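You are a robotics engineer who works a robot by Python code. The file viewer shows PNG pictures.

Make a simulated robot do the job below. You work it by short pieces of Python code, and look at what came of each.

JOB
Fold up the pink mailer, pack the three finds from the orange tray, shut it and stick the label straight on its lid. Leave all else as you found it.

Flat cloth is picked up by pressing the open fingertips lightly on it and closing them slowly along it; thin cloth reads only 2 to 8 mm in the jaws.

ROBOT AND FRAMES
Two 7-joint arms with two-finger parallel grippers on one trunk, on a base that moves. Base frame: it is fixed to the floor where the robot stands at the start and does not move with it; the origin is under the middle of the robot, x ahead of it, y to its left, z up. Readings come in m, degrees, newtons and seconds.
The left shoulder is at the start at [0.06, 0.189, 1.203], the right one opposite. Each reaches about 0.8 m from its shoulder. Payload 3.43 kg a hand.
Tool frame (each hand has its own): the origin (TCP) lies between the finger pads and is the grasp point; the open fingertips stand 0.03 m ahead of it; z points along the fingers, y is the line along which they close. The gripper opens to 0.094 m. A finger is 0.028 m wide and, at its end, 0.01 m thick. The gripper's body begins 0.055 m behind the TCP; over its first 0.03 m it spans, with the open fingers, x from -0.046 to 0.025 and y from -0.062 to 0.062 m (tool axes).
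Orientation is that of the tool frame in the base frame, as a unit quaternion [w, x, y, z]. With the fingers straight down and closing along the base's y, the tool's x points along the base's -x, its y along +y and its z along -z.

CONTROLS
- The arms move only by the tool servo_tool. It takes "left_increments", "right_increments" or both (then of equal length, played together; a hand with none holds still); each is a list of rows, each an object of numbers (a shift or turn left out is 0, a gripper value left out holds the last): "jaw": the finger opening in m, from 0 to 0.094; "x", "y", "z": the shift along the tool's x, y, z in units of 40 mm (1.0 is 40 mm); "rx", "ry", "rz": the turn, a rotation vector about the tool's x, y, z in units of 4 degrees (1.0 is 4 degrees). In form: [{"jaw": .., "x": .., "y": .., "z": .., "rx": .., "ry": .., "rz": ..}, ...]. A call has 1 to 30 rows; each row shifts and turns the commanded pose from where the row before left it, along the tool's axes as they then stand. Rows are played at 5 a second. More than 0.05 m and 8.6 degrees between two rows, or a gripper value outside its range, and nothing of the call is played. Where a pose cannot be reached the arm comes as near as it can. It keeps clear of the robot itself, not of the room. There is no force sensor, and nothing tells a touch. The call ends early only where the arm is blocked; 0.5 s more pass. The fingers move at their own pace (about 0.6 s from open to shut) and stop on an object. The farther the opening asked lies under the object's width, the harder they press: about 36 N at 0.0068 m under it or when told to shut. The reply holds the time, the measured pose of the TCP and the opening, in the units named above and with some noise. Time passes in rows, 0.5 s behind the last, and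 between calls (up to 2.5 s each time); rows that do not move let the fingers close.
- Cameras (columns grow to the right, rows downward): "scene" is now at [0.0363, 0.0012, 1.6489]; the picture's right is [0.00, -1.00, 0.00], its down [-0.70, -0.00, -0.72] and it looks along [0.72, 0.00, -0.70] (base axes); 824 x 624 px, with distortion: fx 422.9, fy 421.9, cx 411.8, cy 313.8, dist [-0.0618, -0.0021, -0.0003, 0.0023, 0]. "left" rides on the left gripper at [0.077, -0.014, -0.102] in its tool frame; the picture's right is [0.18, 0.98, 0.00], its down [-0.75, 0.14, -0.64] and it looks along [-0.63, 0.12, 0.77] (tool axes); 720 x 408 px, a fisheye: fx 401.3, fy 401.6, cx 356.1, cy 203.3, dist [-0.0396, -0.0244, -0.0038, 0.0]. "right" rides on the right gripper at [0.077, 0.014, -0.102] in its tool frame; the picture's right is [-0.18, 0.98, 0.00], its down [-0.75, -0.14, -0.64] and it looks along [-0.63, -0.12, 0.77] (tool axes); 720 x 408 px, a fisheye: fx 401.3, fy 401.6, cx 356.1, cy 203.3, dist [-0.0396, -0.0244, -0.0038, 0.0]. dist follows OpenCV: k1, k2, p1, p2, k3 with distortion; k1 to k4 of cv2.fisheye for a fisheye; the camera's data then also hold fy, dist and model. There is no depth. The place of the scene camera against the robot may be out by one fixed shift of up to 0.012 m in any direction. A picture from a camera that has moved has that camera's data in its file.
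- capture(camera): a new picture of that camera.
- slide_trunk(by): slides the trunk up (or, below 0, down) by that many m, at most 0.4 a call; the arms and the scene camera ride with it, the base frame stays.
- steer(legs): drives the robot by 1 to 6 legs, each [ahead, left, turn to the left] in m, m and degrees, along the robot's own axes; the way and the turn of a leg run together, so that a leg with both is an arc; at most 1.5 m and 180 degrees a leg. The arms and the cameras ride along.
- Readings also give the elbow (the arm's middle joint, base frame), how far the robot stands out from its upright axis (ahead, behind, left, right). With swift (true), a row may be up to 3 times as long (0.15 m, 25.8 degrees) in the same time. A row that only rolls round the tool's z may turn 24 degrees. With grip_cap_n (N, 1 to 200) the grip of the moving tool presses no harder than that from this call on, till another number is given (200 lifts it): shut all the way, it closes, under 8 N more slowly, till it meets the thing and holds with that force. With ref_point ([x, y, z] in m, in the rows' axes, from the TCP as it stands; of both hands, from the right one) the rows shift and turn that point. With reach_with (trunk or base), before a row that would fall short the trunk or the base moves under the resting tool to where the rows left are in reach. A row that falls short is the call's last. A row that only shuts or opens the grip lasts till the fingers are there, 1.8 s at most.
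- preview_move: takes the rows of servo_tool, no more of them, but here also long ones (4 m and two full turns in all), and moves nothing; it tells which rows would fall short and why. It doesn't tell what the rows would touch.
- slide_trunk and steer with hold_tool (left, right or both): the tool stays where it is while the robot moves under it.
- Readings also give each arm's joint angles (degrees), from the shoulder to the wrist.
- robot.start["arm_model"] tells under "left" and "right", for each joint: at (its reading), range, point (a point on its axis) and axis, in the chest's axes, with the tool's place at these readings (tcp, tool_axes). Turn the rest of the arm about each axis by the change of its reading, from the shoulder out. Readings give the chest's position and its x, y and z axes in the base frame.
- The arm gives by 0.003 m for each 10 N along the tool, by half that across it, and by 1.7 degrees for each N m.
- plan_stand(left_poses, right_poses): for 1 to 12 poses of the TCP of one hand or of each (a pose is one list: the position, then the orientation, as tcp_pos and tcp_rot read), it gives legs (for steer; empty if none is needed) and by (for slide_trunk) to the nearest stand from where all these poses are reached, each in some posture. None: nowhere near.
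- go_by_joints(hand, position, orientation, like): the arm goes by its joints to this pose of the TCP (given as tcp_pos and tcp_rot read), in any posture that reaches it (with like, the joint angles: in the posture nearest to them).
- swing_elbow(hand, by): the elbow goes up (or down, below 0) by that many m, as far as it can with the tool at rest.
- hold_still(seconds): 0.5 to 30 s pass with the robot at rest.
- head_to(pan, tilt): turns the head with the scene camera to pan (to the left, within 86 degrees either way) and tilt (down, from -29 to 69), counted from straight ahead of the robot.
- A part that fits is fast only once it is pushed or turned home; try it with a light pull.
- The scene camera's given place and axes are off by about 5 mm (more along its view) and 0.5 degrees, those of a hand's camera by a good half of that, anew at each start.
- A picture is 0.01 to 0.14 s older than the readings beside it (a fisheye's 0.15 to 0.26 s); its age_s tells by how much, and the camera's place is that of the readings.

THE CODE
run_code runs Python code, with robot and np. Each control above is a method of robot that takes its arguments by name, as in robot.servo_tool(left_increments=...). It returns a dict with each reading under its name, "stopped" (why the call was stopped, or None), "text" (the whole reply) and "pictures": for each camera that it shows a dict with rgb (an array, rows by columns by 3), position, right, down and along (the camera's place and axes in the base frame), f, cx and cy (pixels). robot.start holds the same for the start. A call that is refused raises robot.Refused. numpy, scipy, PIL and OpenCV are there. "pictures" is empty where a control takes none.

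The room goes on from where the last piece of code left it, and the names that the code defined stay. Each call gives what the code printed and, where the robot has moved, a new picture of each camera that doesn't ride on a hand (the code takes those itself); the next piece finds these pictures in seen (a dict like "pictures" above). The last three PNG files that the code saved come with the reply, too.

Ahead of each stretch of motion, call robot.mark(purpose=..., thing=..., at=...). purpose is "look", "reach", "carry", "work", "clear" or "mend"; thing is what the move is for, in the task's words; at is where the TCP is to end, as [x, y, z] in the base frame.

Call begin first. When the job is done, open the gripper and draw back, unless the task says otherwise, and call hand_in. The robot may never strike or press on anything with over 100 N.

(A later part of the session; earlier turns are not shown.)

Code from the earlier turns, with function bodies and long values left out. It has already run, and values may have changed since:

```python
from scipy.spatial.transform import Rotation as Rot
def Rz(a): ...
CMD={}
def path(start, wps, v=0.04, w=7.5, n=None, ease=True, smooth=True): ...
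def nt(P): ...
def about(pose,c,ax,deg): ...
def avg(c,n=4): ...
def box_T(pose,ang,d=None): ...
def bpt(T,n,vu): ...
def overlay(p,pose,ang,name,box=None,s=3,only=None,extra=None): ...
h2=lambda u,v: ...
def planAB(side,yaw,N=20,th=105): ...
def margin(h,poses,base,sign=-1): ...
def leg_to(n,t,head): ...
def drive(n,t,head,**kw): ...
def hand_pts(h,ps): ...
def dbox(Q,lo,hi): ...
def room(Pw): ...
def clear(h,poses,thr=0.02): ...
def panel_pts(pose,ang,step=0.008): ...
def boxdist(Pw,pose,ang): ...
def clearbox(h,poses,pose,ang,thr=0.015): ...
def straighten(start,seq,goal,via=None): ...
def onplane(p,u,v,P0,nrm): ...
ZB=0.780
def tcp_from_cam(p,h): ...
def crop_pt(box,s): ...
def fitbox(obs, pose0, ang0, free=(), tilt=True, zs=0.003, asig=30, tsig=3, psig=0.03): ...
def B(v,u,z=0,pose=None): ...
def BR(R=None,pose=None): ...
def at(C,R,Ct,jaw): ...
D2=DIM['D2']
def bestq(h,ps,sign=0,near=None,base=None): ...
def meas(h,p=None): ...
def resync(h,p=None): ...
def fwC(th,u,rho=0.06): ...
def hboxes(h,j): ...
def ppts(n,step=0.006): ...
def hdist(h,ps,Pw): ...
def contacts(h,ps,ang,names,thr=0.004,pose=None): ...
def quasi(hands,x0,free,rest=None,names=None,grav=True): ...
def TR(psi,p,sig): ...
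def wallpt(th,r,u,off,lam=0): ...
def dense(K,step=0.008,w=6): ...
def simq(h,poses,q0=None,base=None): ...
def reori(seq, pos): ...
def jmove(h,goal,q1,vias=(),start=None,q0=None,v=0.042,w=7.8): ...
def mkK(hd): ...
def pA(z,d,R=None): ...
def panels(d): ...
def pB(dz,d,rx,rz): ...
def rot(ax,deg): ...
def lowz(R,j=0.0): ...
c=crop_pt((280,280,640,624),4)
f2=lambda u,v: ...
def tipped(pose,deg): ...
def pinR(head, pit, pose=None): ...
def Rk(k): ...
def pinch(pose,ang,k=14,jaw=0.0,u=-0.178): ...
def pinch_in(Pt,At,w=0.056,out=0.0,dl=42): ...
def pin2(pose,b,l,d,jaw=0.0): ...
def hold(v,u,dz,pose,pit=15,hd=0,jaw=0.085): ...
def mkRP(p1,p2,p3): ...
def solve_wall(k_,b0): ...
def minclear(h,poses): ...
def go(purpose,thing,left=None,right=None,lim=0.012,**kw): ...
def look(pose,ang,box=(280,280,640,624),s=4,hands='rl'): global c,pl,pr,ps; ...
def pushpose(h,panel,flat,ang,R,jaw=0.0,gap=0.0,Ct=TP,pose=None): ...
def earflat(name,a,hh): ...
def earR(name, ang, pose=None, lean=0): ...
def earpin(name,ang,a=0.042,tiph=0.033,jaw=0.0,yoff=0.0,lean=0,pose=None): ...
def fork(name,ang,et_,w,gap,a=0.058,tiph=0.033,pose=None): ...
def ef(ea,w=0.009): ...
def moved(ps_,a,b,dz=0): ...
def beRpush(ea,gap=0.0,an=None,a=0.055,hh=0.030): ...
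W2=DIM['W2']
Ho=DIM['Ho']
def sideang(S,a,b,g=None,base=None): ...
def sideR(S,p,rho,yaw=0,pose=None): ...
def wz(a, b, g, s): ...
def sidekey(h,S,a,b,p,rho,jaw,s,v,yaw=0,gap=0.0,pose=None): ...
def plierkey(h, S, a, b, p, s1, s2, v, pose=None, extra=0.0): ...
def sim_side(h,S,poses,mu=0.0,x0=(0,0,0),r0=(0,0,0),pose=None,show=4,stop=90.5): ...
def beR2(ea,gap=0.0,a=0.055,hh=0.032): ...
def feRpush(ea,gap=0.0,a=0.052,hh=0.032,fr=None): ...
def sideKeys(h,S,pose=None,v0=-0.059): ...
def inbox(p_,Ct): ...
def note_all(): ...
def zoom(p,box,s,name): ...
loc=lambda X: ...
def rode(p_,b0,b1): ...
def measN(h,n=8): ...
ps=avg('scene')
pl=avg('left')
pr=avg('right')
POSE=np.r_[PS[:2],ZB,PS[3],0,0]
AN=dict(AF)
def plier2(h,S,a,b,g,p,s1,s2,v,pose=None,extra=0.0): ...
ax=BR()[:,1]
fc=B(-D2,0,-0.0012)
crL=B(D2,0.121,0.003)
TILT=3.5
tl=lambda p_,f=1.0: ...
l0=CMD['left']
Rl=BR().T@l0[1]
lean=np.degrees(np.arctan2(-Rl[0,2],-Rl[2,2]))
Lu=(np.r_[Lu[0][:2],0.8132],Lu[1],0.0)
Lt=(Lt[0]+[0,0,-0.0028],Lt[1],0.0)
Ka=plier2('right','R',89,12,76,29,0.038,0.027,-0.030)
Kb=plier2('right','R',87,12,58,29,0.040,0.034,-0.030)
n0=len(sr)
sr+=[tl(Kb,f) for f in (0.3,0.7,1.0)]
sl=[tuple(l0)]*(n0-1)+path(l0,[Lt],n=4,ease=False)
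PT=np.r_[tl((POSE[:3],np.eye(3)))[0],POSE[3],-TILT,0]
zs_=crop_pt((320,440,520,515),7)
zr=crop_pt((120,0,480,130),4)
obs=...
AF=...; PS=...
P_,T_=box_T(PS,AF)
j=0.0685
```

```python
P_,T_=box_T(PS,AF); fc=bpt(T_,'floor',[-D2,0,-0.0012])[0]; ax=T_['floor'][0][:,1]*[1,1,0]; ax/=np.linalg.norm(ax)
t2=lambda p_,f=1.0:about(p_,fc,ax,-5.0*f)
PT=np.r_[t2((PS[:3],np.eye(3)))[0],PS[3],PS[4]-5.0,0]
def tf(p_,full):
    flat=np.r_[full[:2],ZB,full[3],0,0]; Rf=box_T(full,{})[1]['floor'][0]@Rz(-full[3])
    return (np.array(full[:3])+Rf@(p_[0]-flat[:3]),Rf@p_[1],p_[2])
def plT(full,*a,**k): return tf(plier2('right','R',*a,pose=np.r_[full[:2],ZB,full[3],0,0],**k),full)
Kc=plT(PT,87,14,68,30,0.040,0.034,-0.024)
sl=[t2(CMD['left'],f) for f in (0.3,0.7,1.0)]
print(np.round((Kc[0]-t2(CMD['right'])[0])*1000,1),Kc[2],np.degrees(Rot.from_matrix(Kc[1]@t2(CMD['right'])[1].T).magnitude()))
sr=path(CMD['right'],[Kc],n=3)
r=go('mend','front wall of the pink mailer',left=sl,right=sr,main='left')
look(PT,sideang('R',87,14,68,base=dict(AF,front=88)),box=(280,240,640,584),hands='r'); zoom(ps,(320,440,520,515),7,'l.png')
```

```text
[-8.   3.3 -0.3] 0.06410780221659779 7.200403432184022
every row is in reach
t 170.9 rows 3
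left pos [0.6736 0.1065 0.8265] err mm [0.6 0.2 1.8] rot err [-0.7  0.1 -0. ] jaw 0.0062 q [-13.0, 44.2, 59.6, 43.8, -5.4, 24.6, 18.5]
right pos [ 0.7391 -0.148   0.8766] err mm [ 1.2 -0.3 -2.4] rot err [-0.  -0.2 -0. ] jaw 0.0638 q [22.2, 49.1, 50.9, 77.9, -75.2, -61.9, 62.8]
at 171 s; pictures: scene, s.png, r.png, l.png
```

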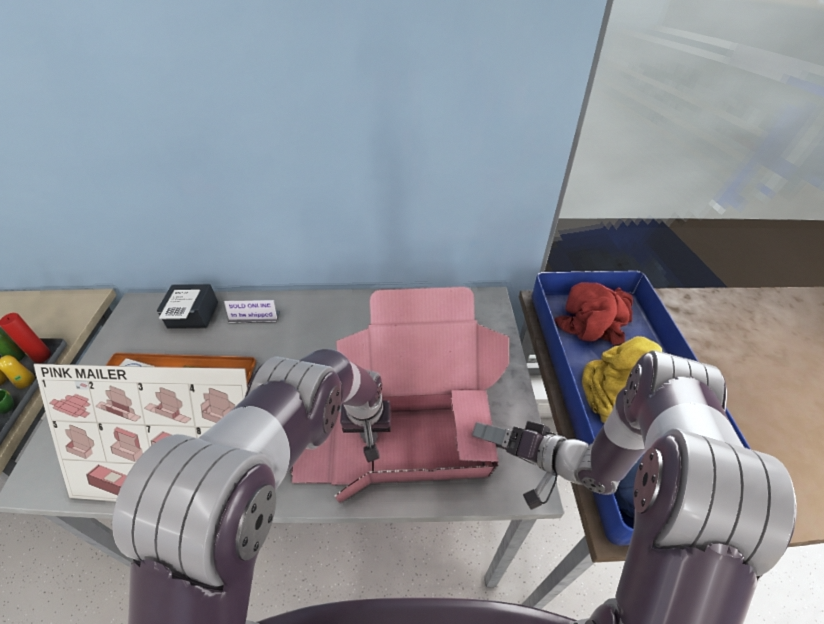

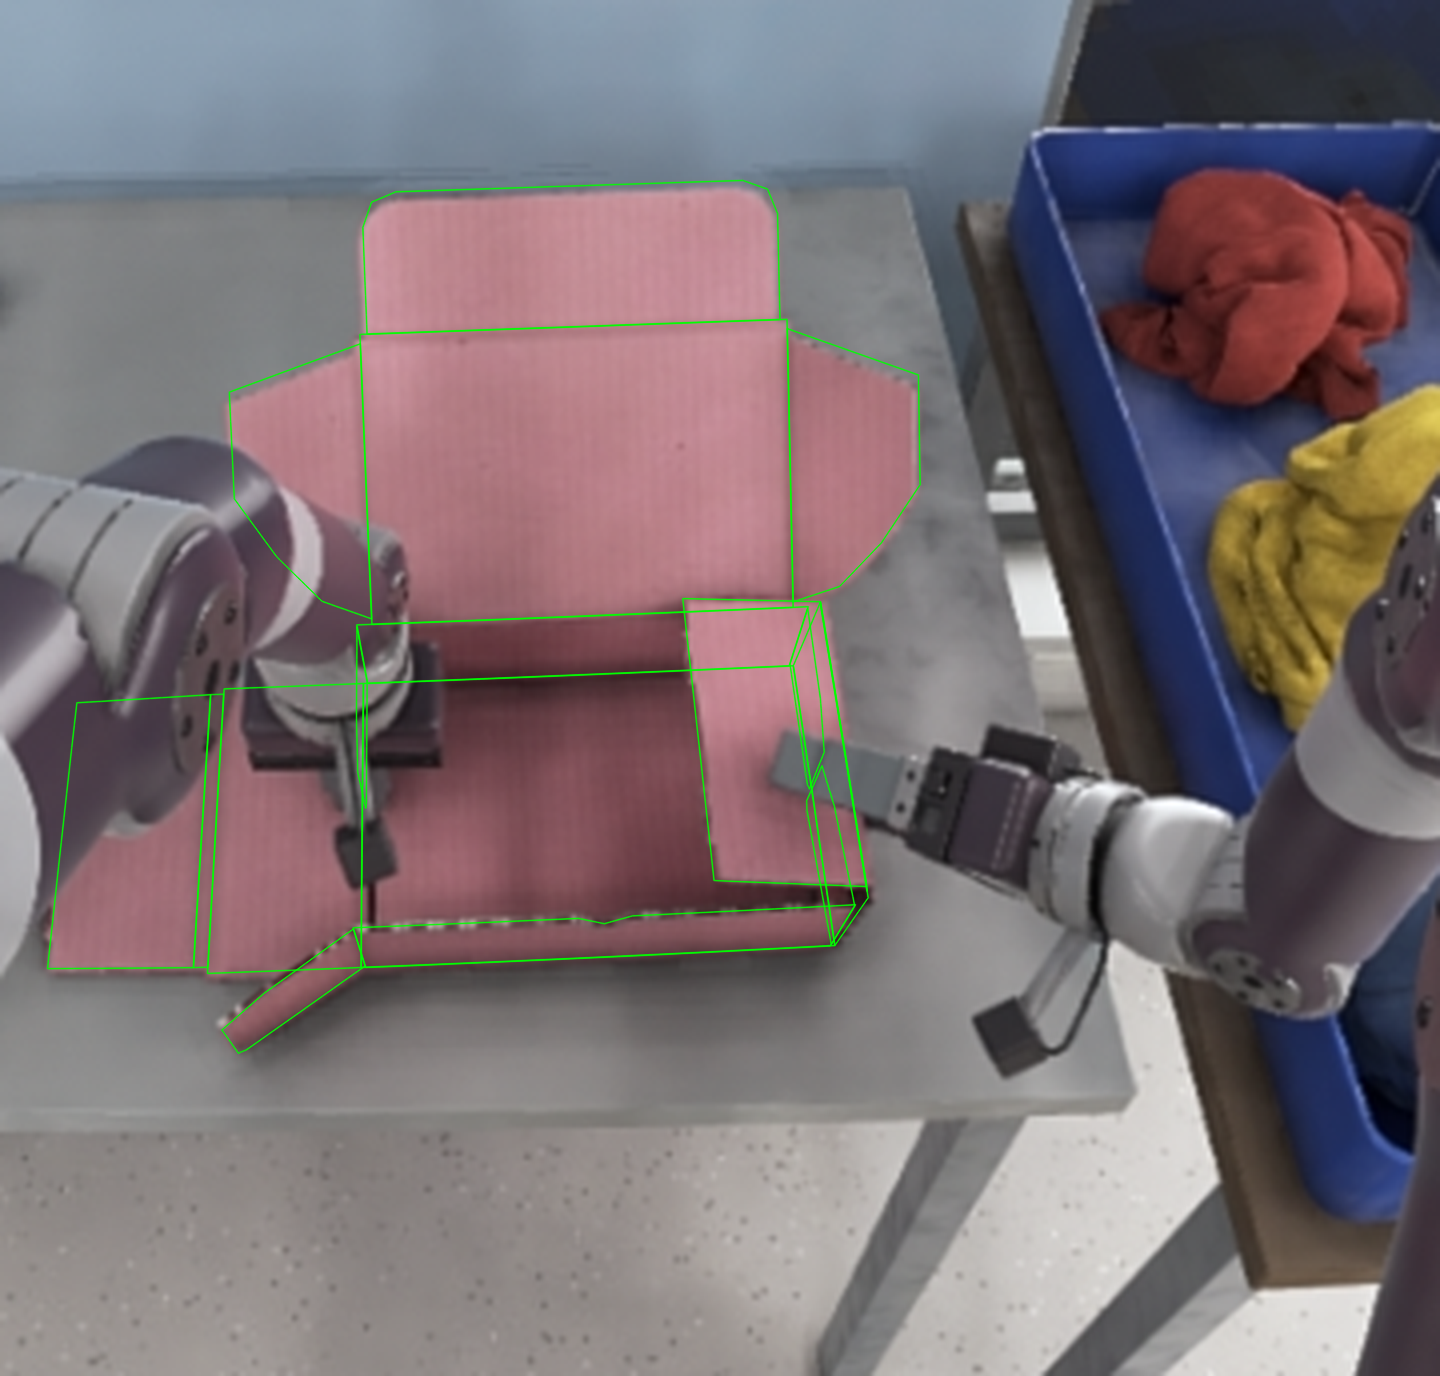

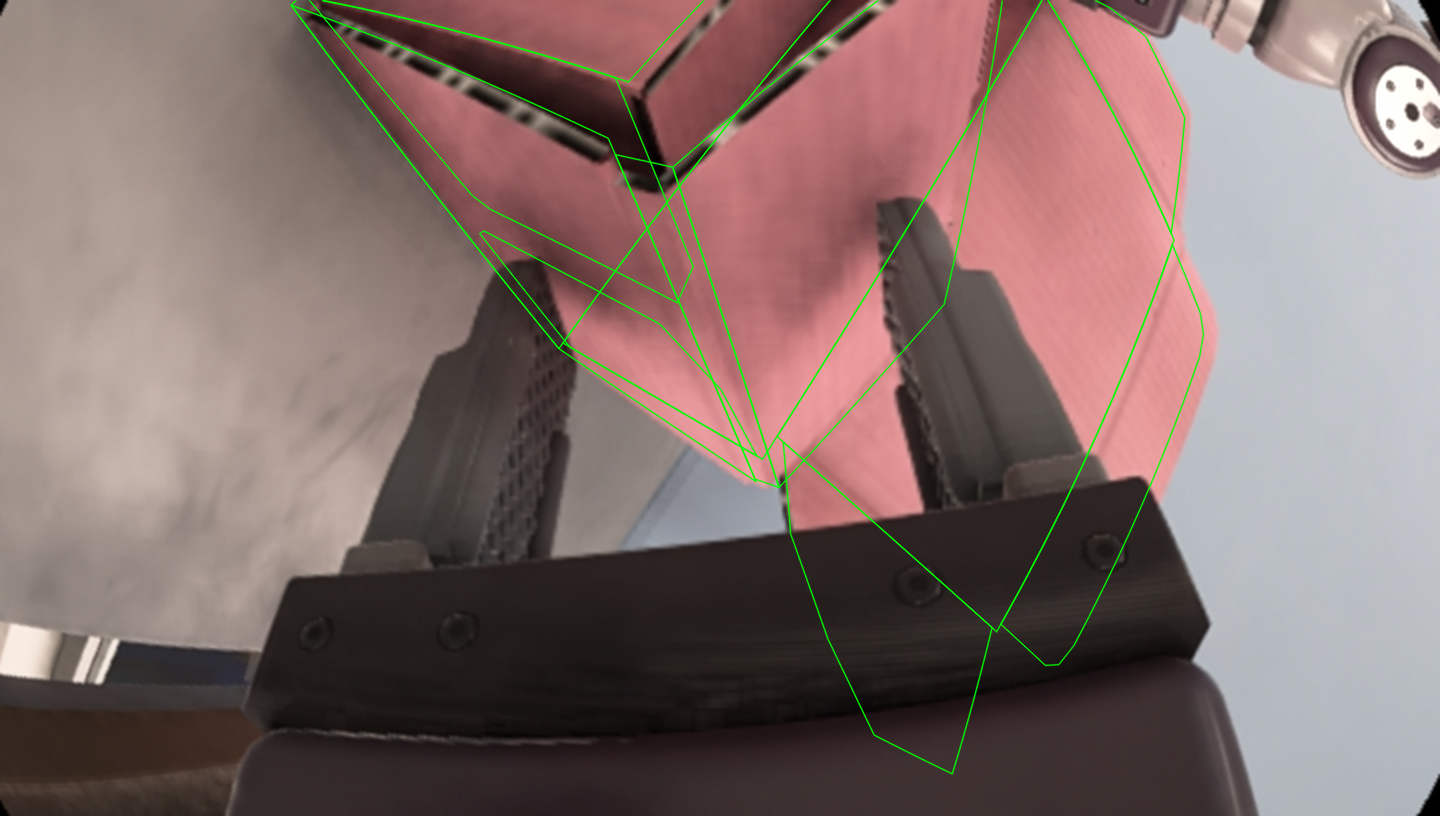

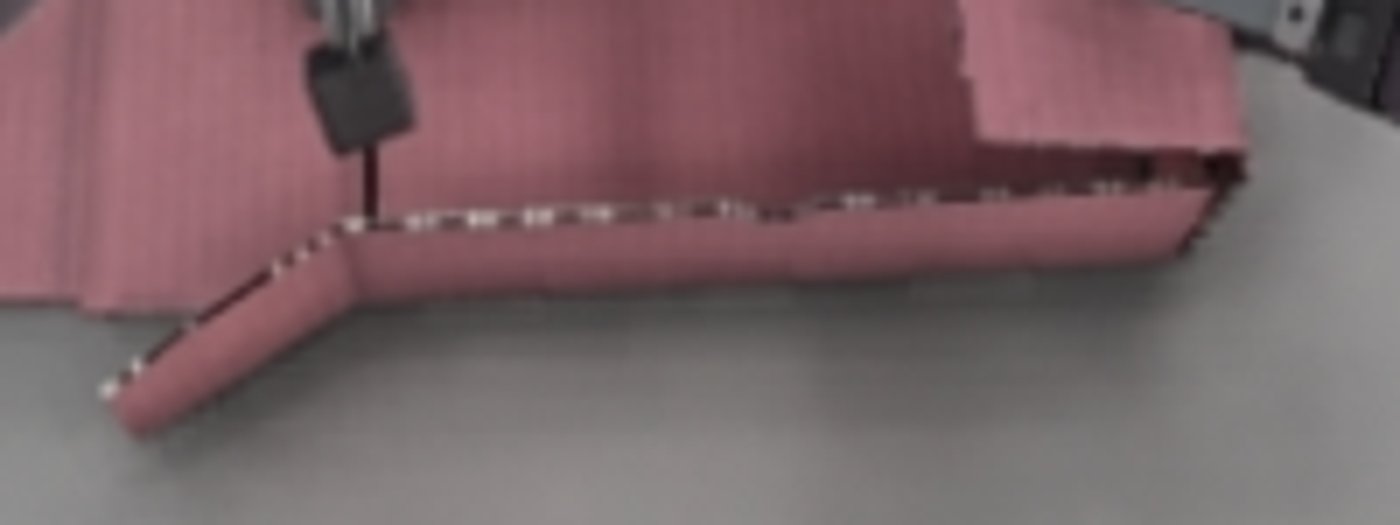

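```python
PT[:3]+=Rz(PT[3])@np.array([0.001,0.0005,0])
K5=[plT(PT,89,20,73,30,0.040,0.036,-0.024),plT(PT,90,31,78,29,0.042,0.039,-0.024)]
sr=path(CMD['right'],K5,n=5)
r=go('work','right inner wall of the pink mailer',right=sr)
look(PT,sideang('R',89,31,78,base=dict(AF,front=88)),box=(280,240,640,584),hands='r'); zoom(ps,(420,365,520,480),12,'l.png')
```

```text
every row is in reach
t 172.4 rows 5
right pos [ 0.7359 -0.1352  0.8696] err mm [ 0.9  0.6 -2.2] rot err [ 0.1 -0.2  0.1] jaw 0.0559 q [14.3, 40.4, 55.6, 82.2, -59.2, -50.2, 50.4]
at 172 s; pictures: scene, s.png, r.png, l.png
```

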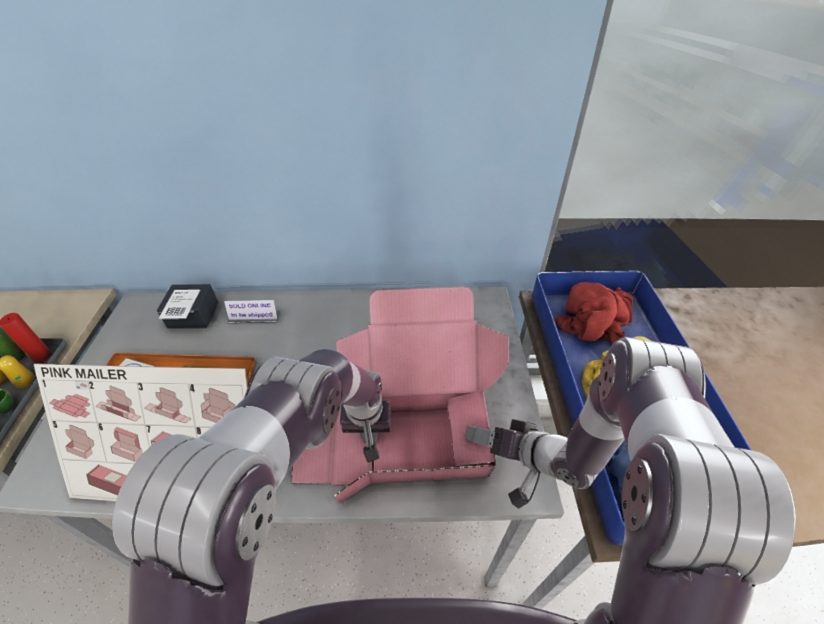

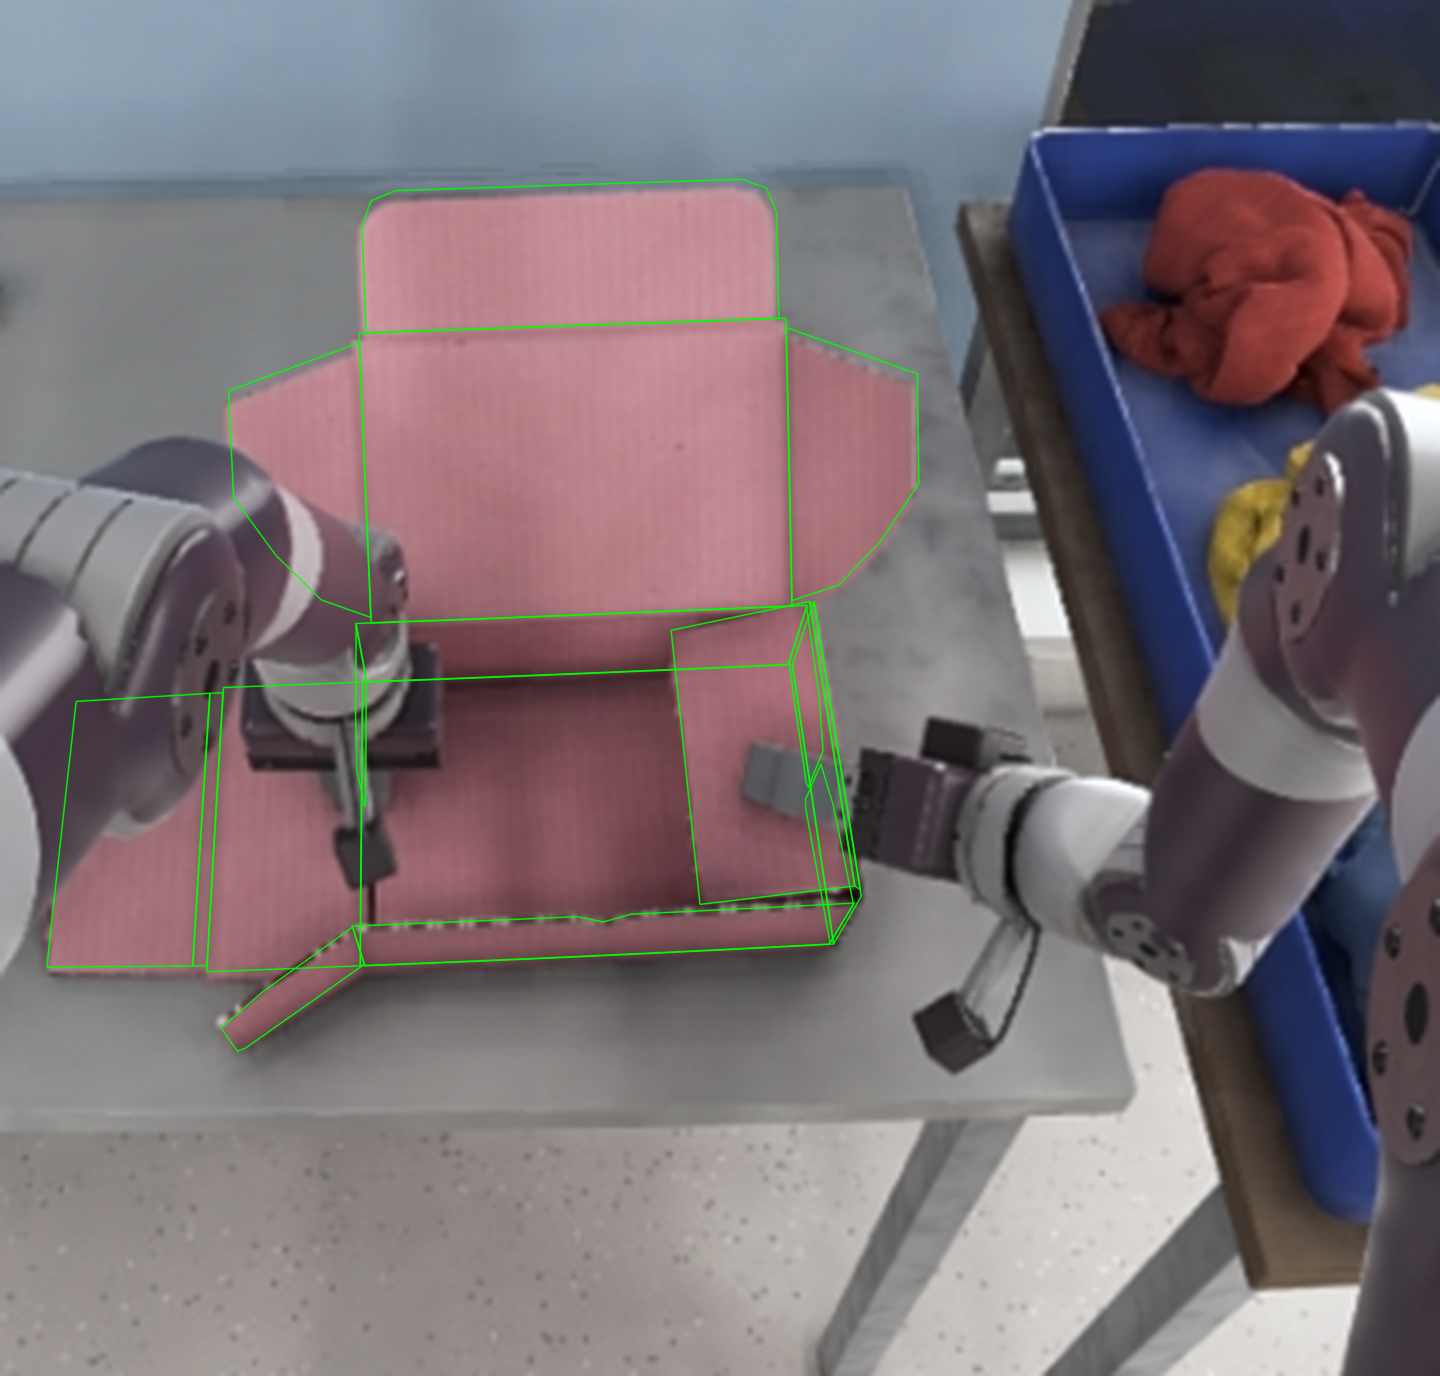

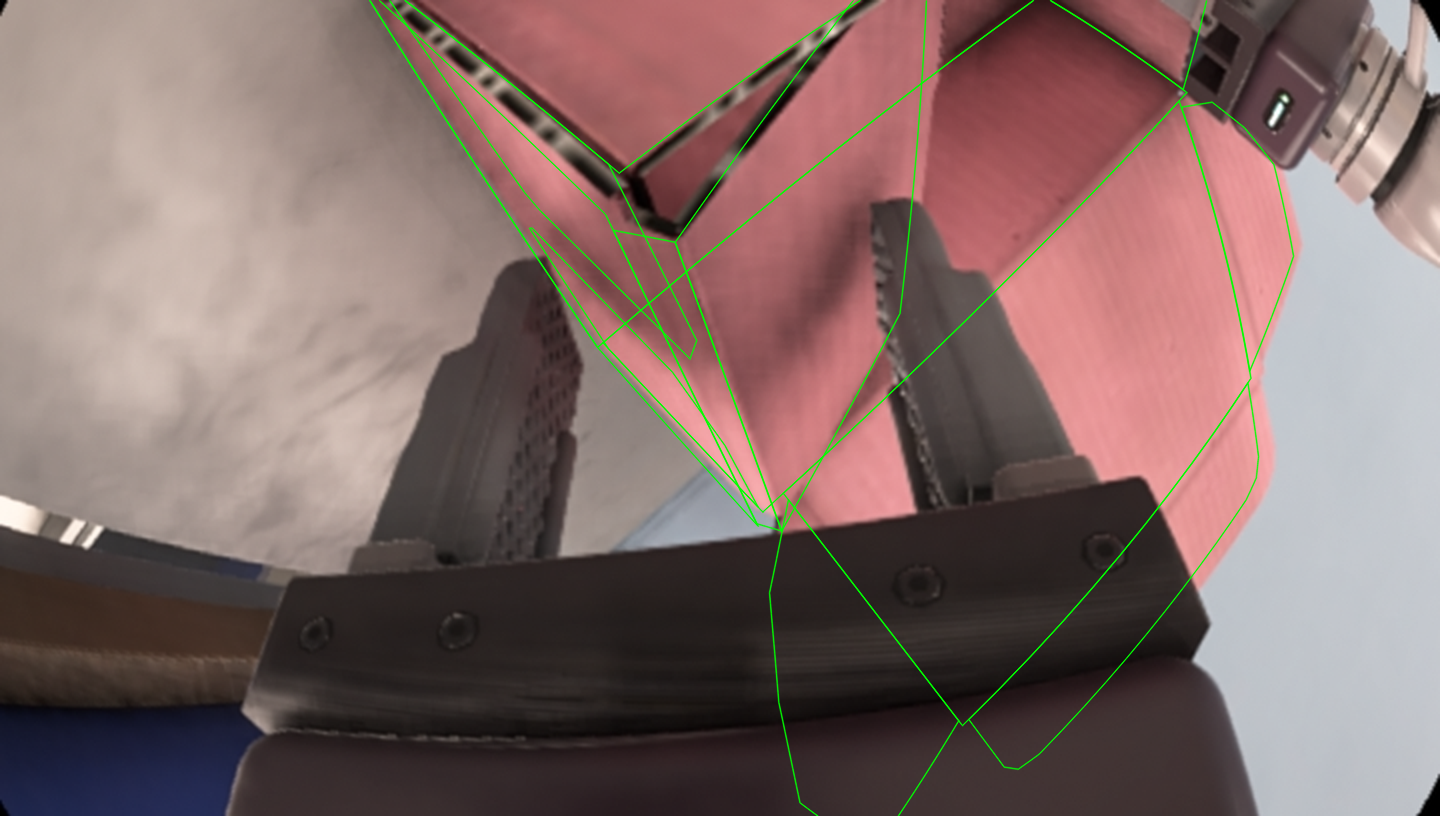

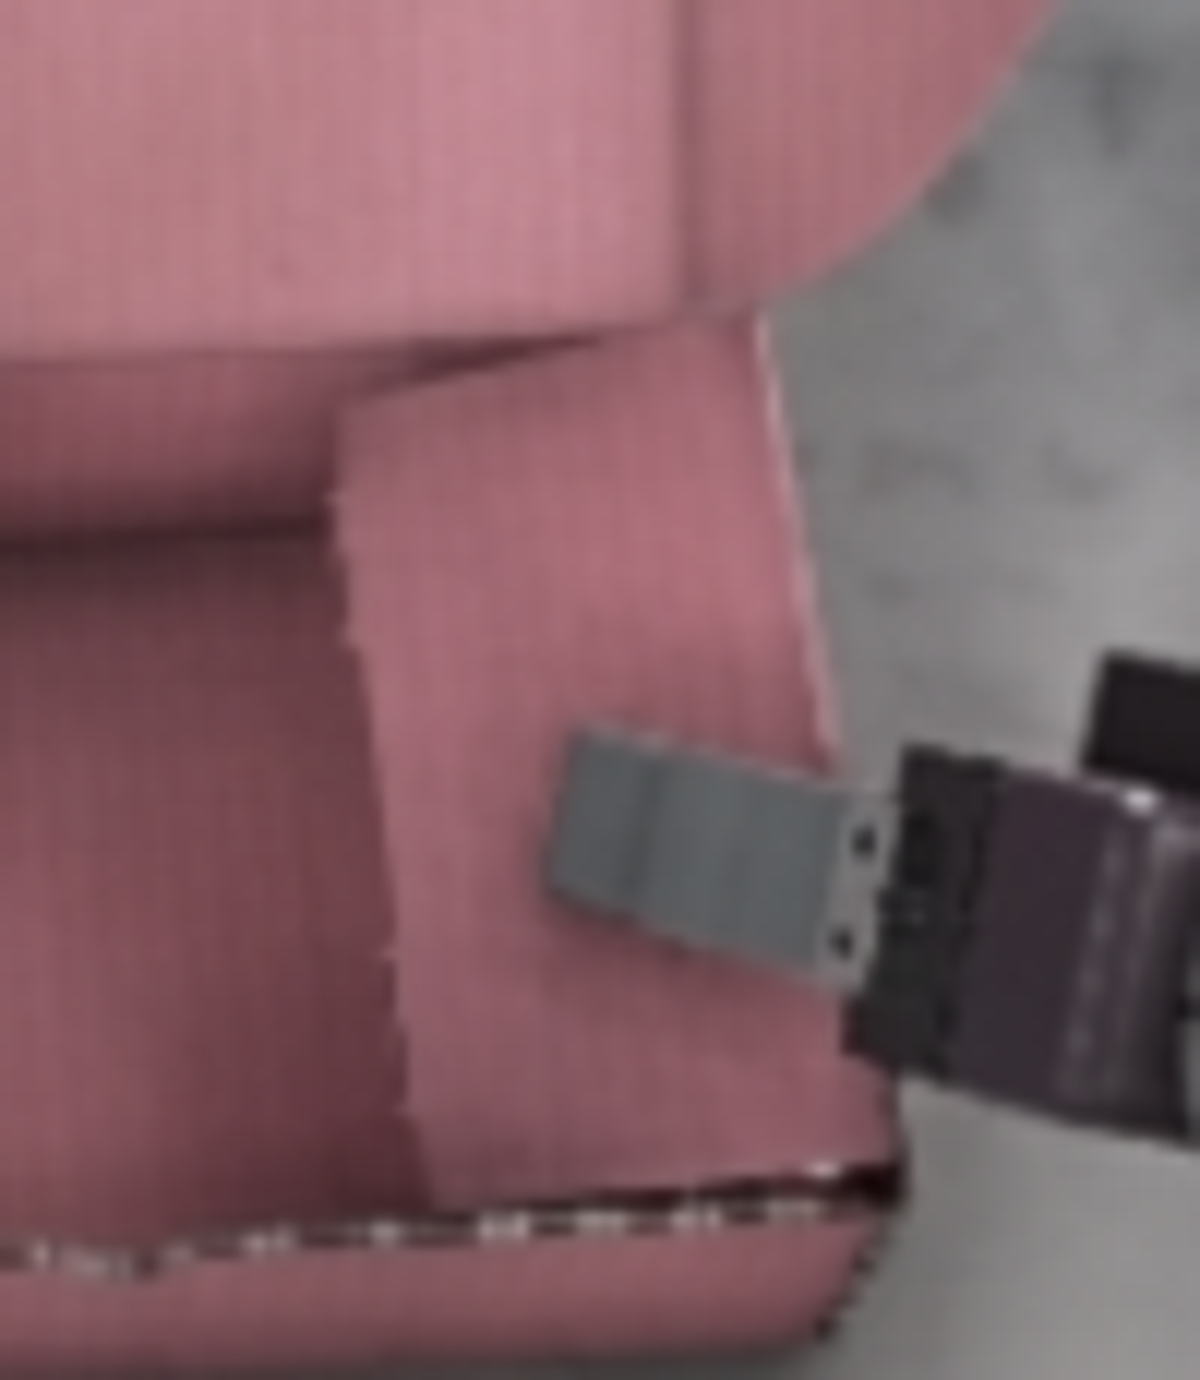

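```python
K5=[plT(PT,90,38,90,29,0.044,0.042,-0.024),plT(PT,90,55,93,28,0.046,0.045,-0.024)]
sr=path(CMD['right'],K5,n=7)
r=go('work','right inner wall of the pink mailer',right=sr)
look(PT,sideang('R',90,55,93,base=dict(AF,front=88)),box=(280,240,640,584),hands='r'); zoom(ps,(420,365,520,480),12,'l.png')
```

```text
every row is in reach
t 174.3 rows 7
right pos [ 0.7366 -0.1326  0.8567] err mm [ 0.7 -0.3 -3. ] rot err [ 0.1 -0.1  0.1] jaw 0.033 q [4.5, 33.4, 61.6, 81.9, -34.1, -37.9, 31.3]
at 174 s; pictures: scene, s.png, r.png, l.png
```

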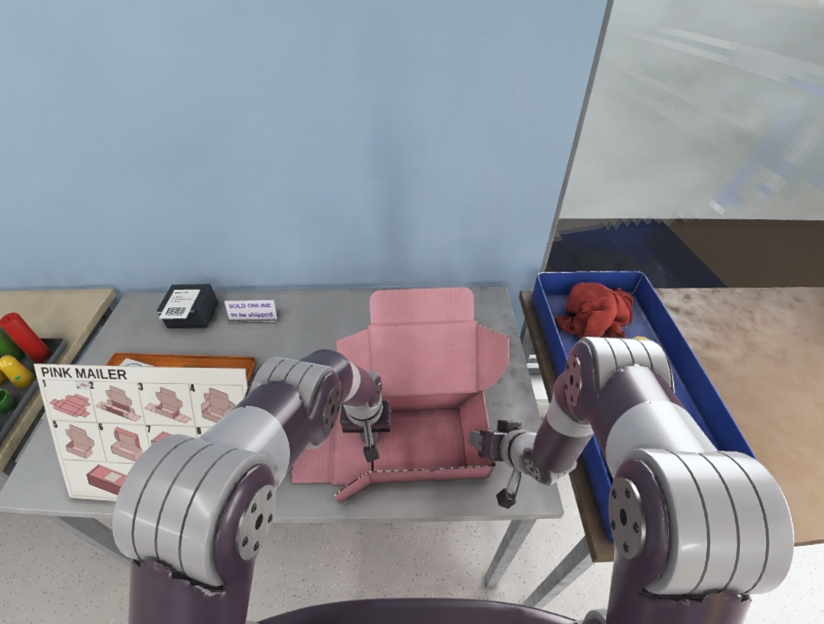

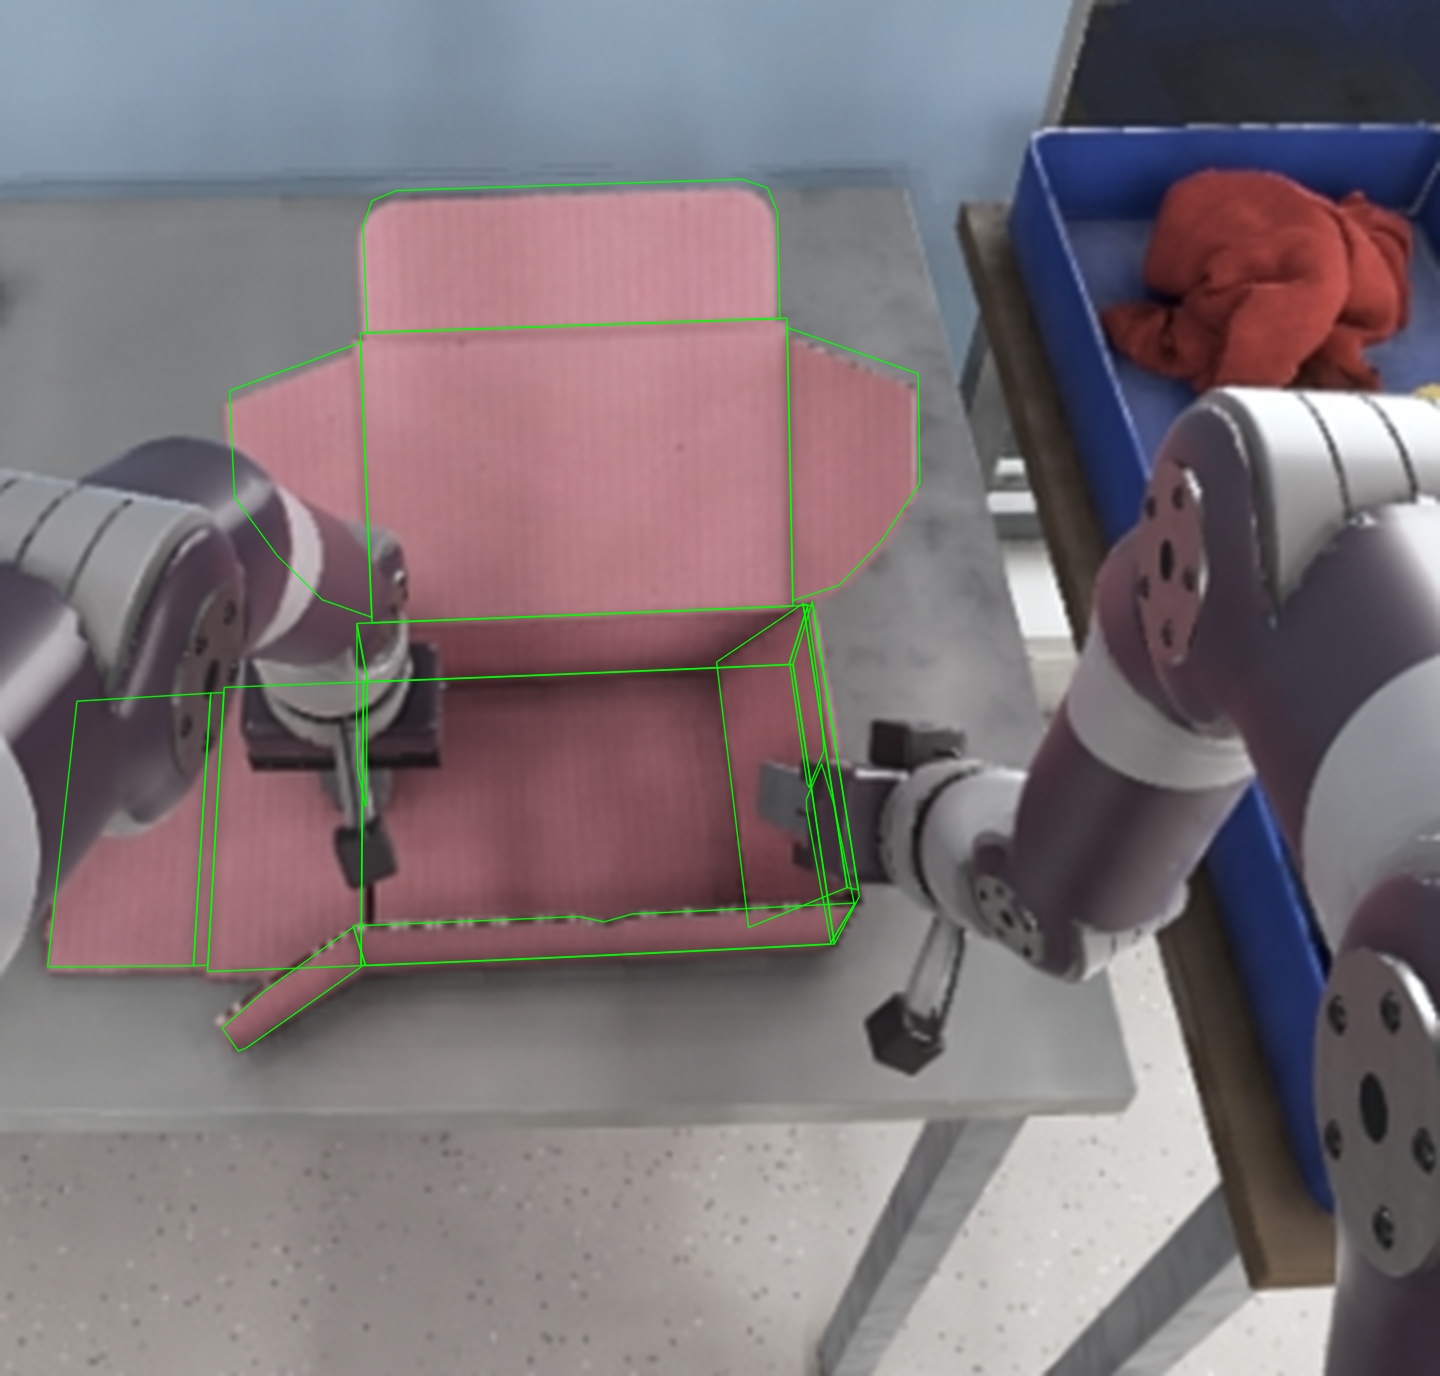

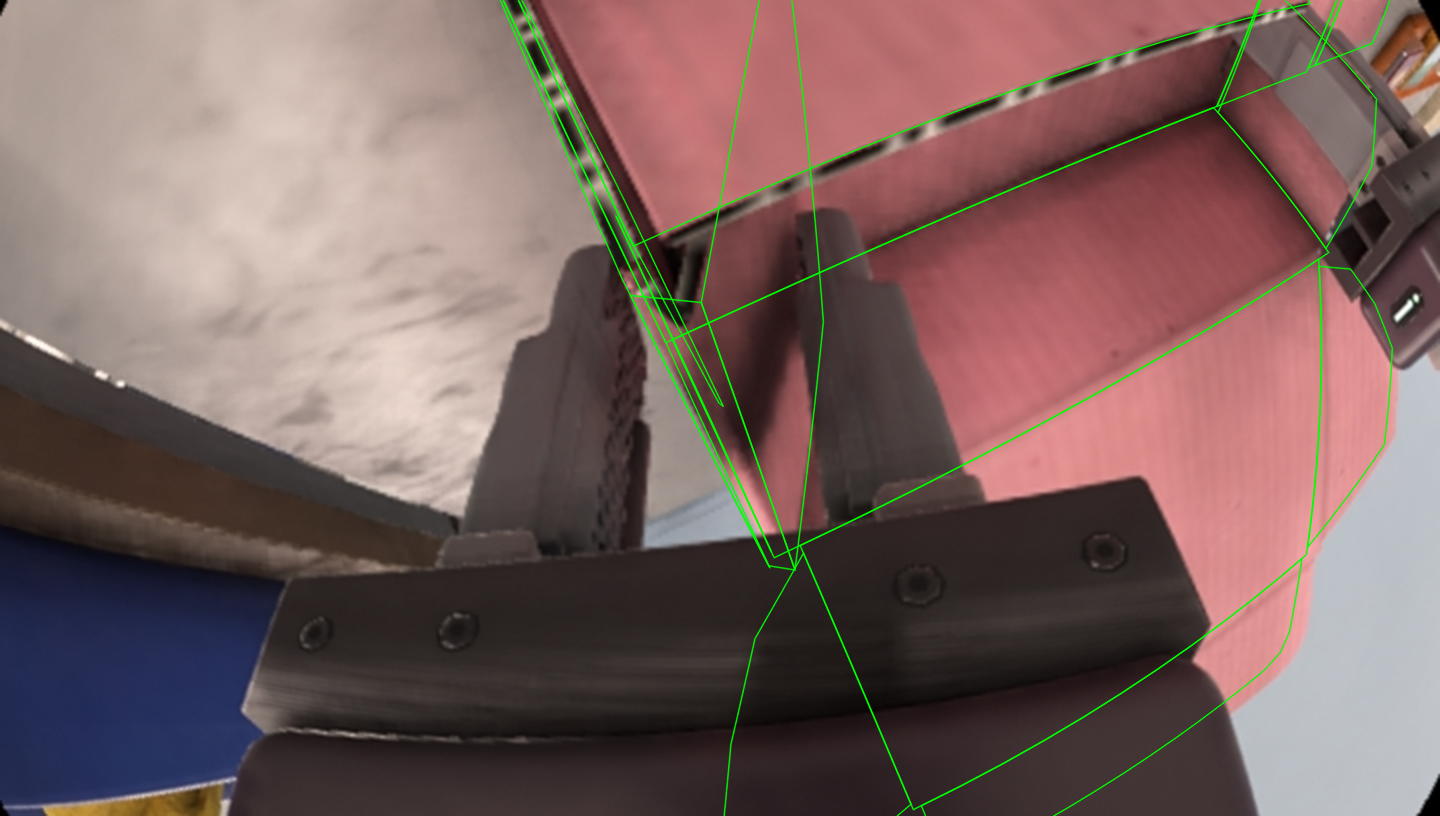

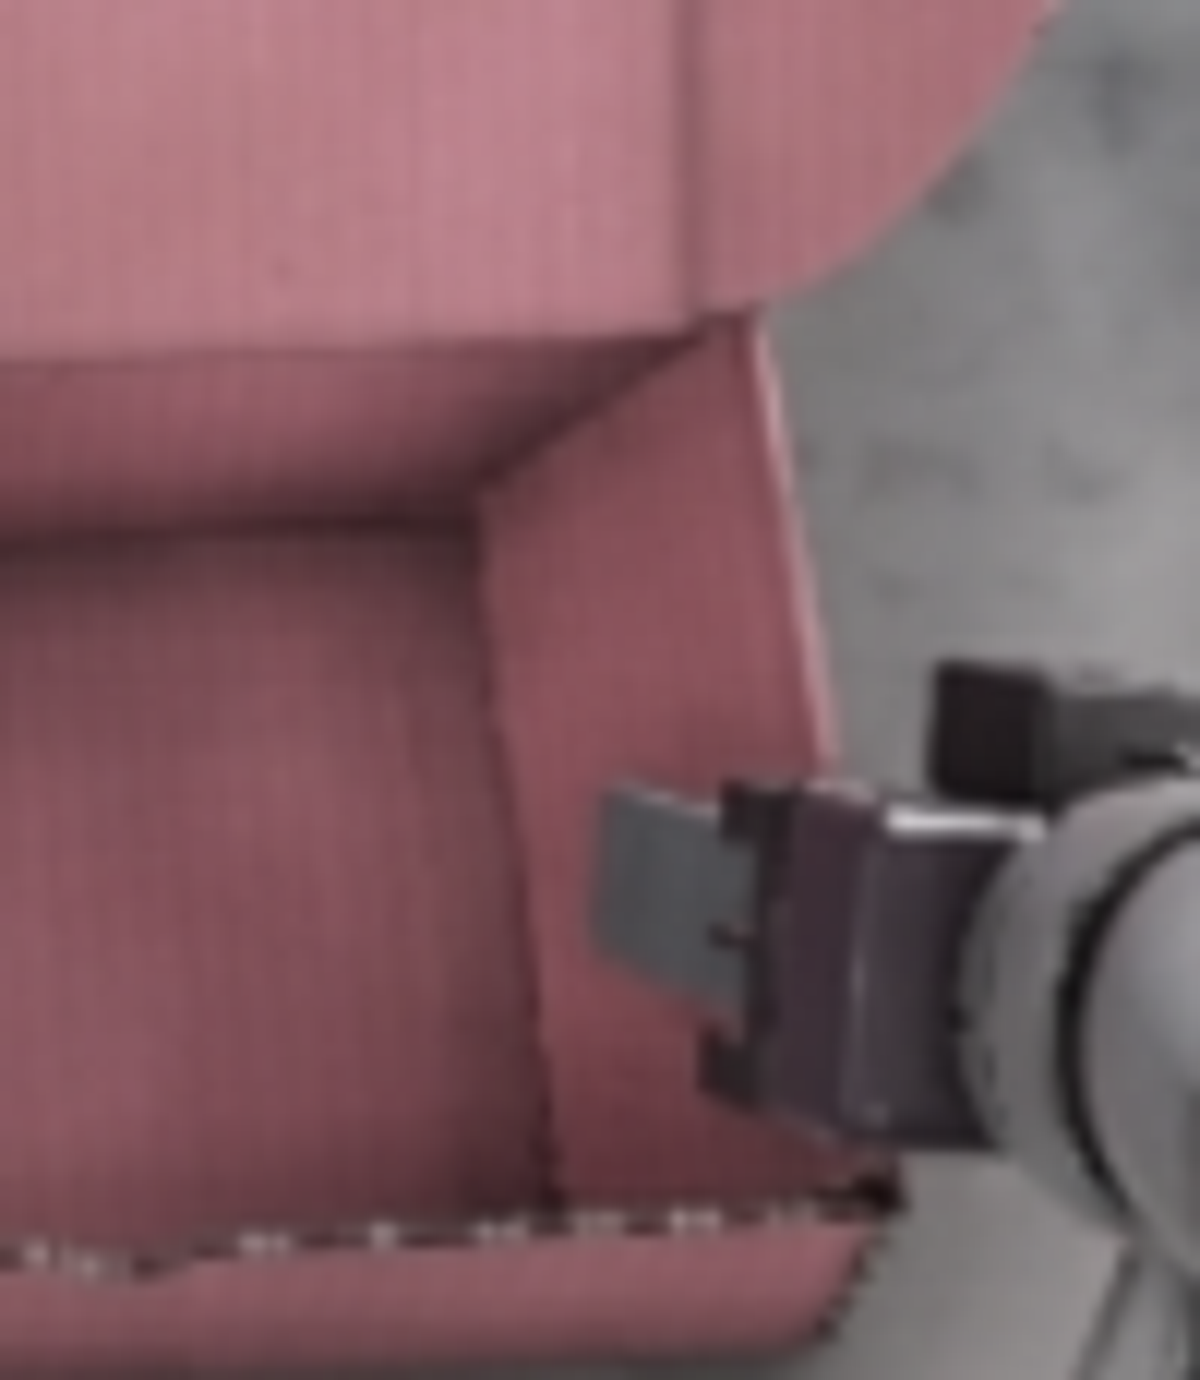

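```python
zoom(pr,(250,40,450,220),7,'r.png')
j=0.033; P_,T_=box_T(PT,AF); Rb=T_['floor'][0]; O=T_['floor'][1]
pr=avg('right'); m=meas('right',pr)
print('fingers',loc(m[0]+m[1]@np.array([0.014,j/2,0.03])),loc(m[0]+m[1]@np.array([0.014,-j/2,0.03])))
overlay(pr,PT,sideang('R',90,22,122,base=dict(AF,front=88)),'l.png',(250,40,450,220),7)
```

```text
fingers [-0.0233 -0.0909  0.0425] [-0.0232 -0.1222  0.0321]
at 174 s; pictures: r.png, l.png
```

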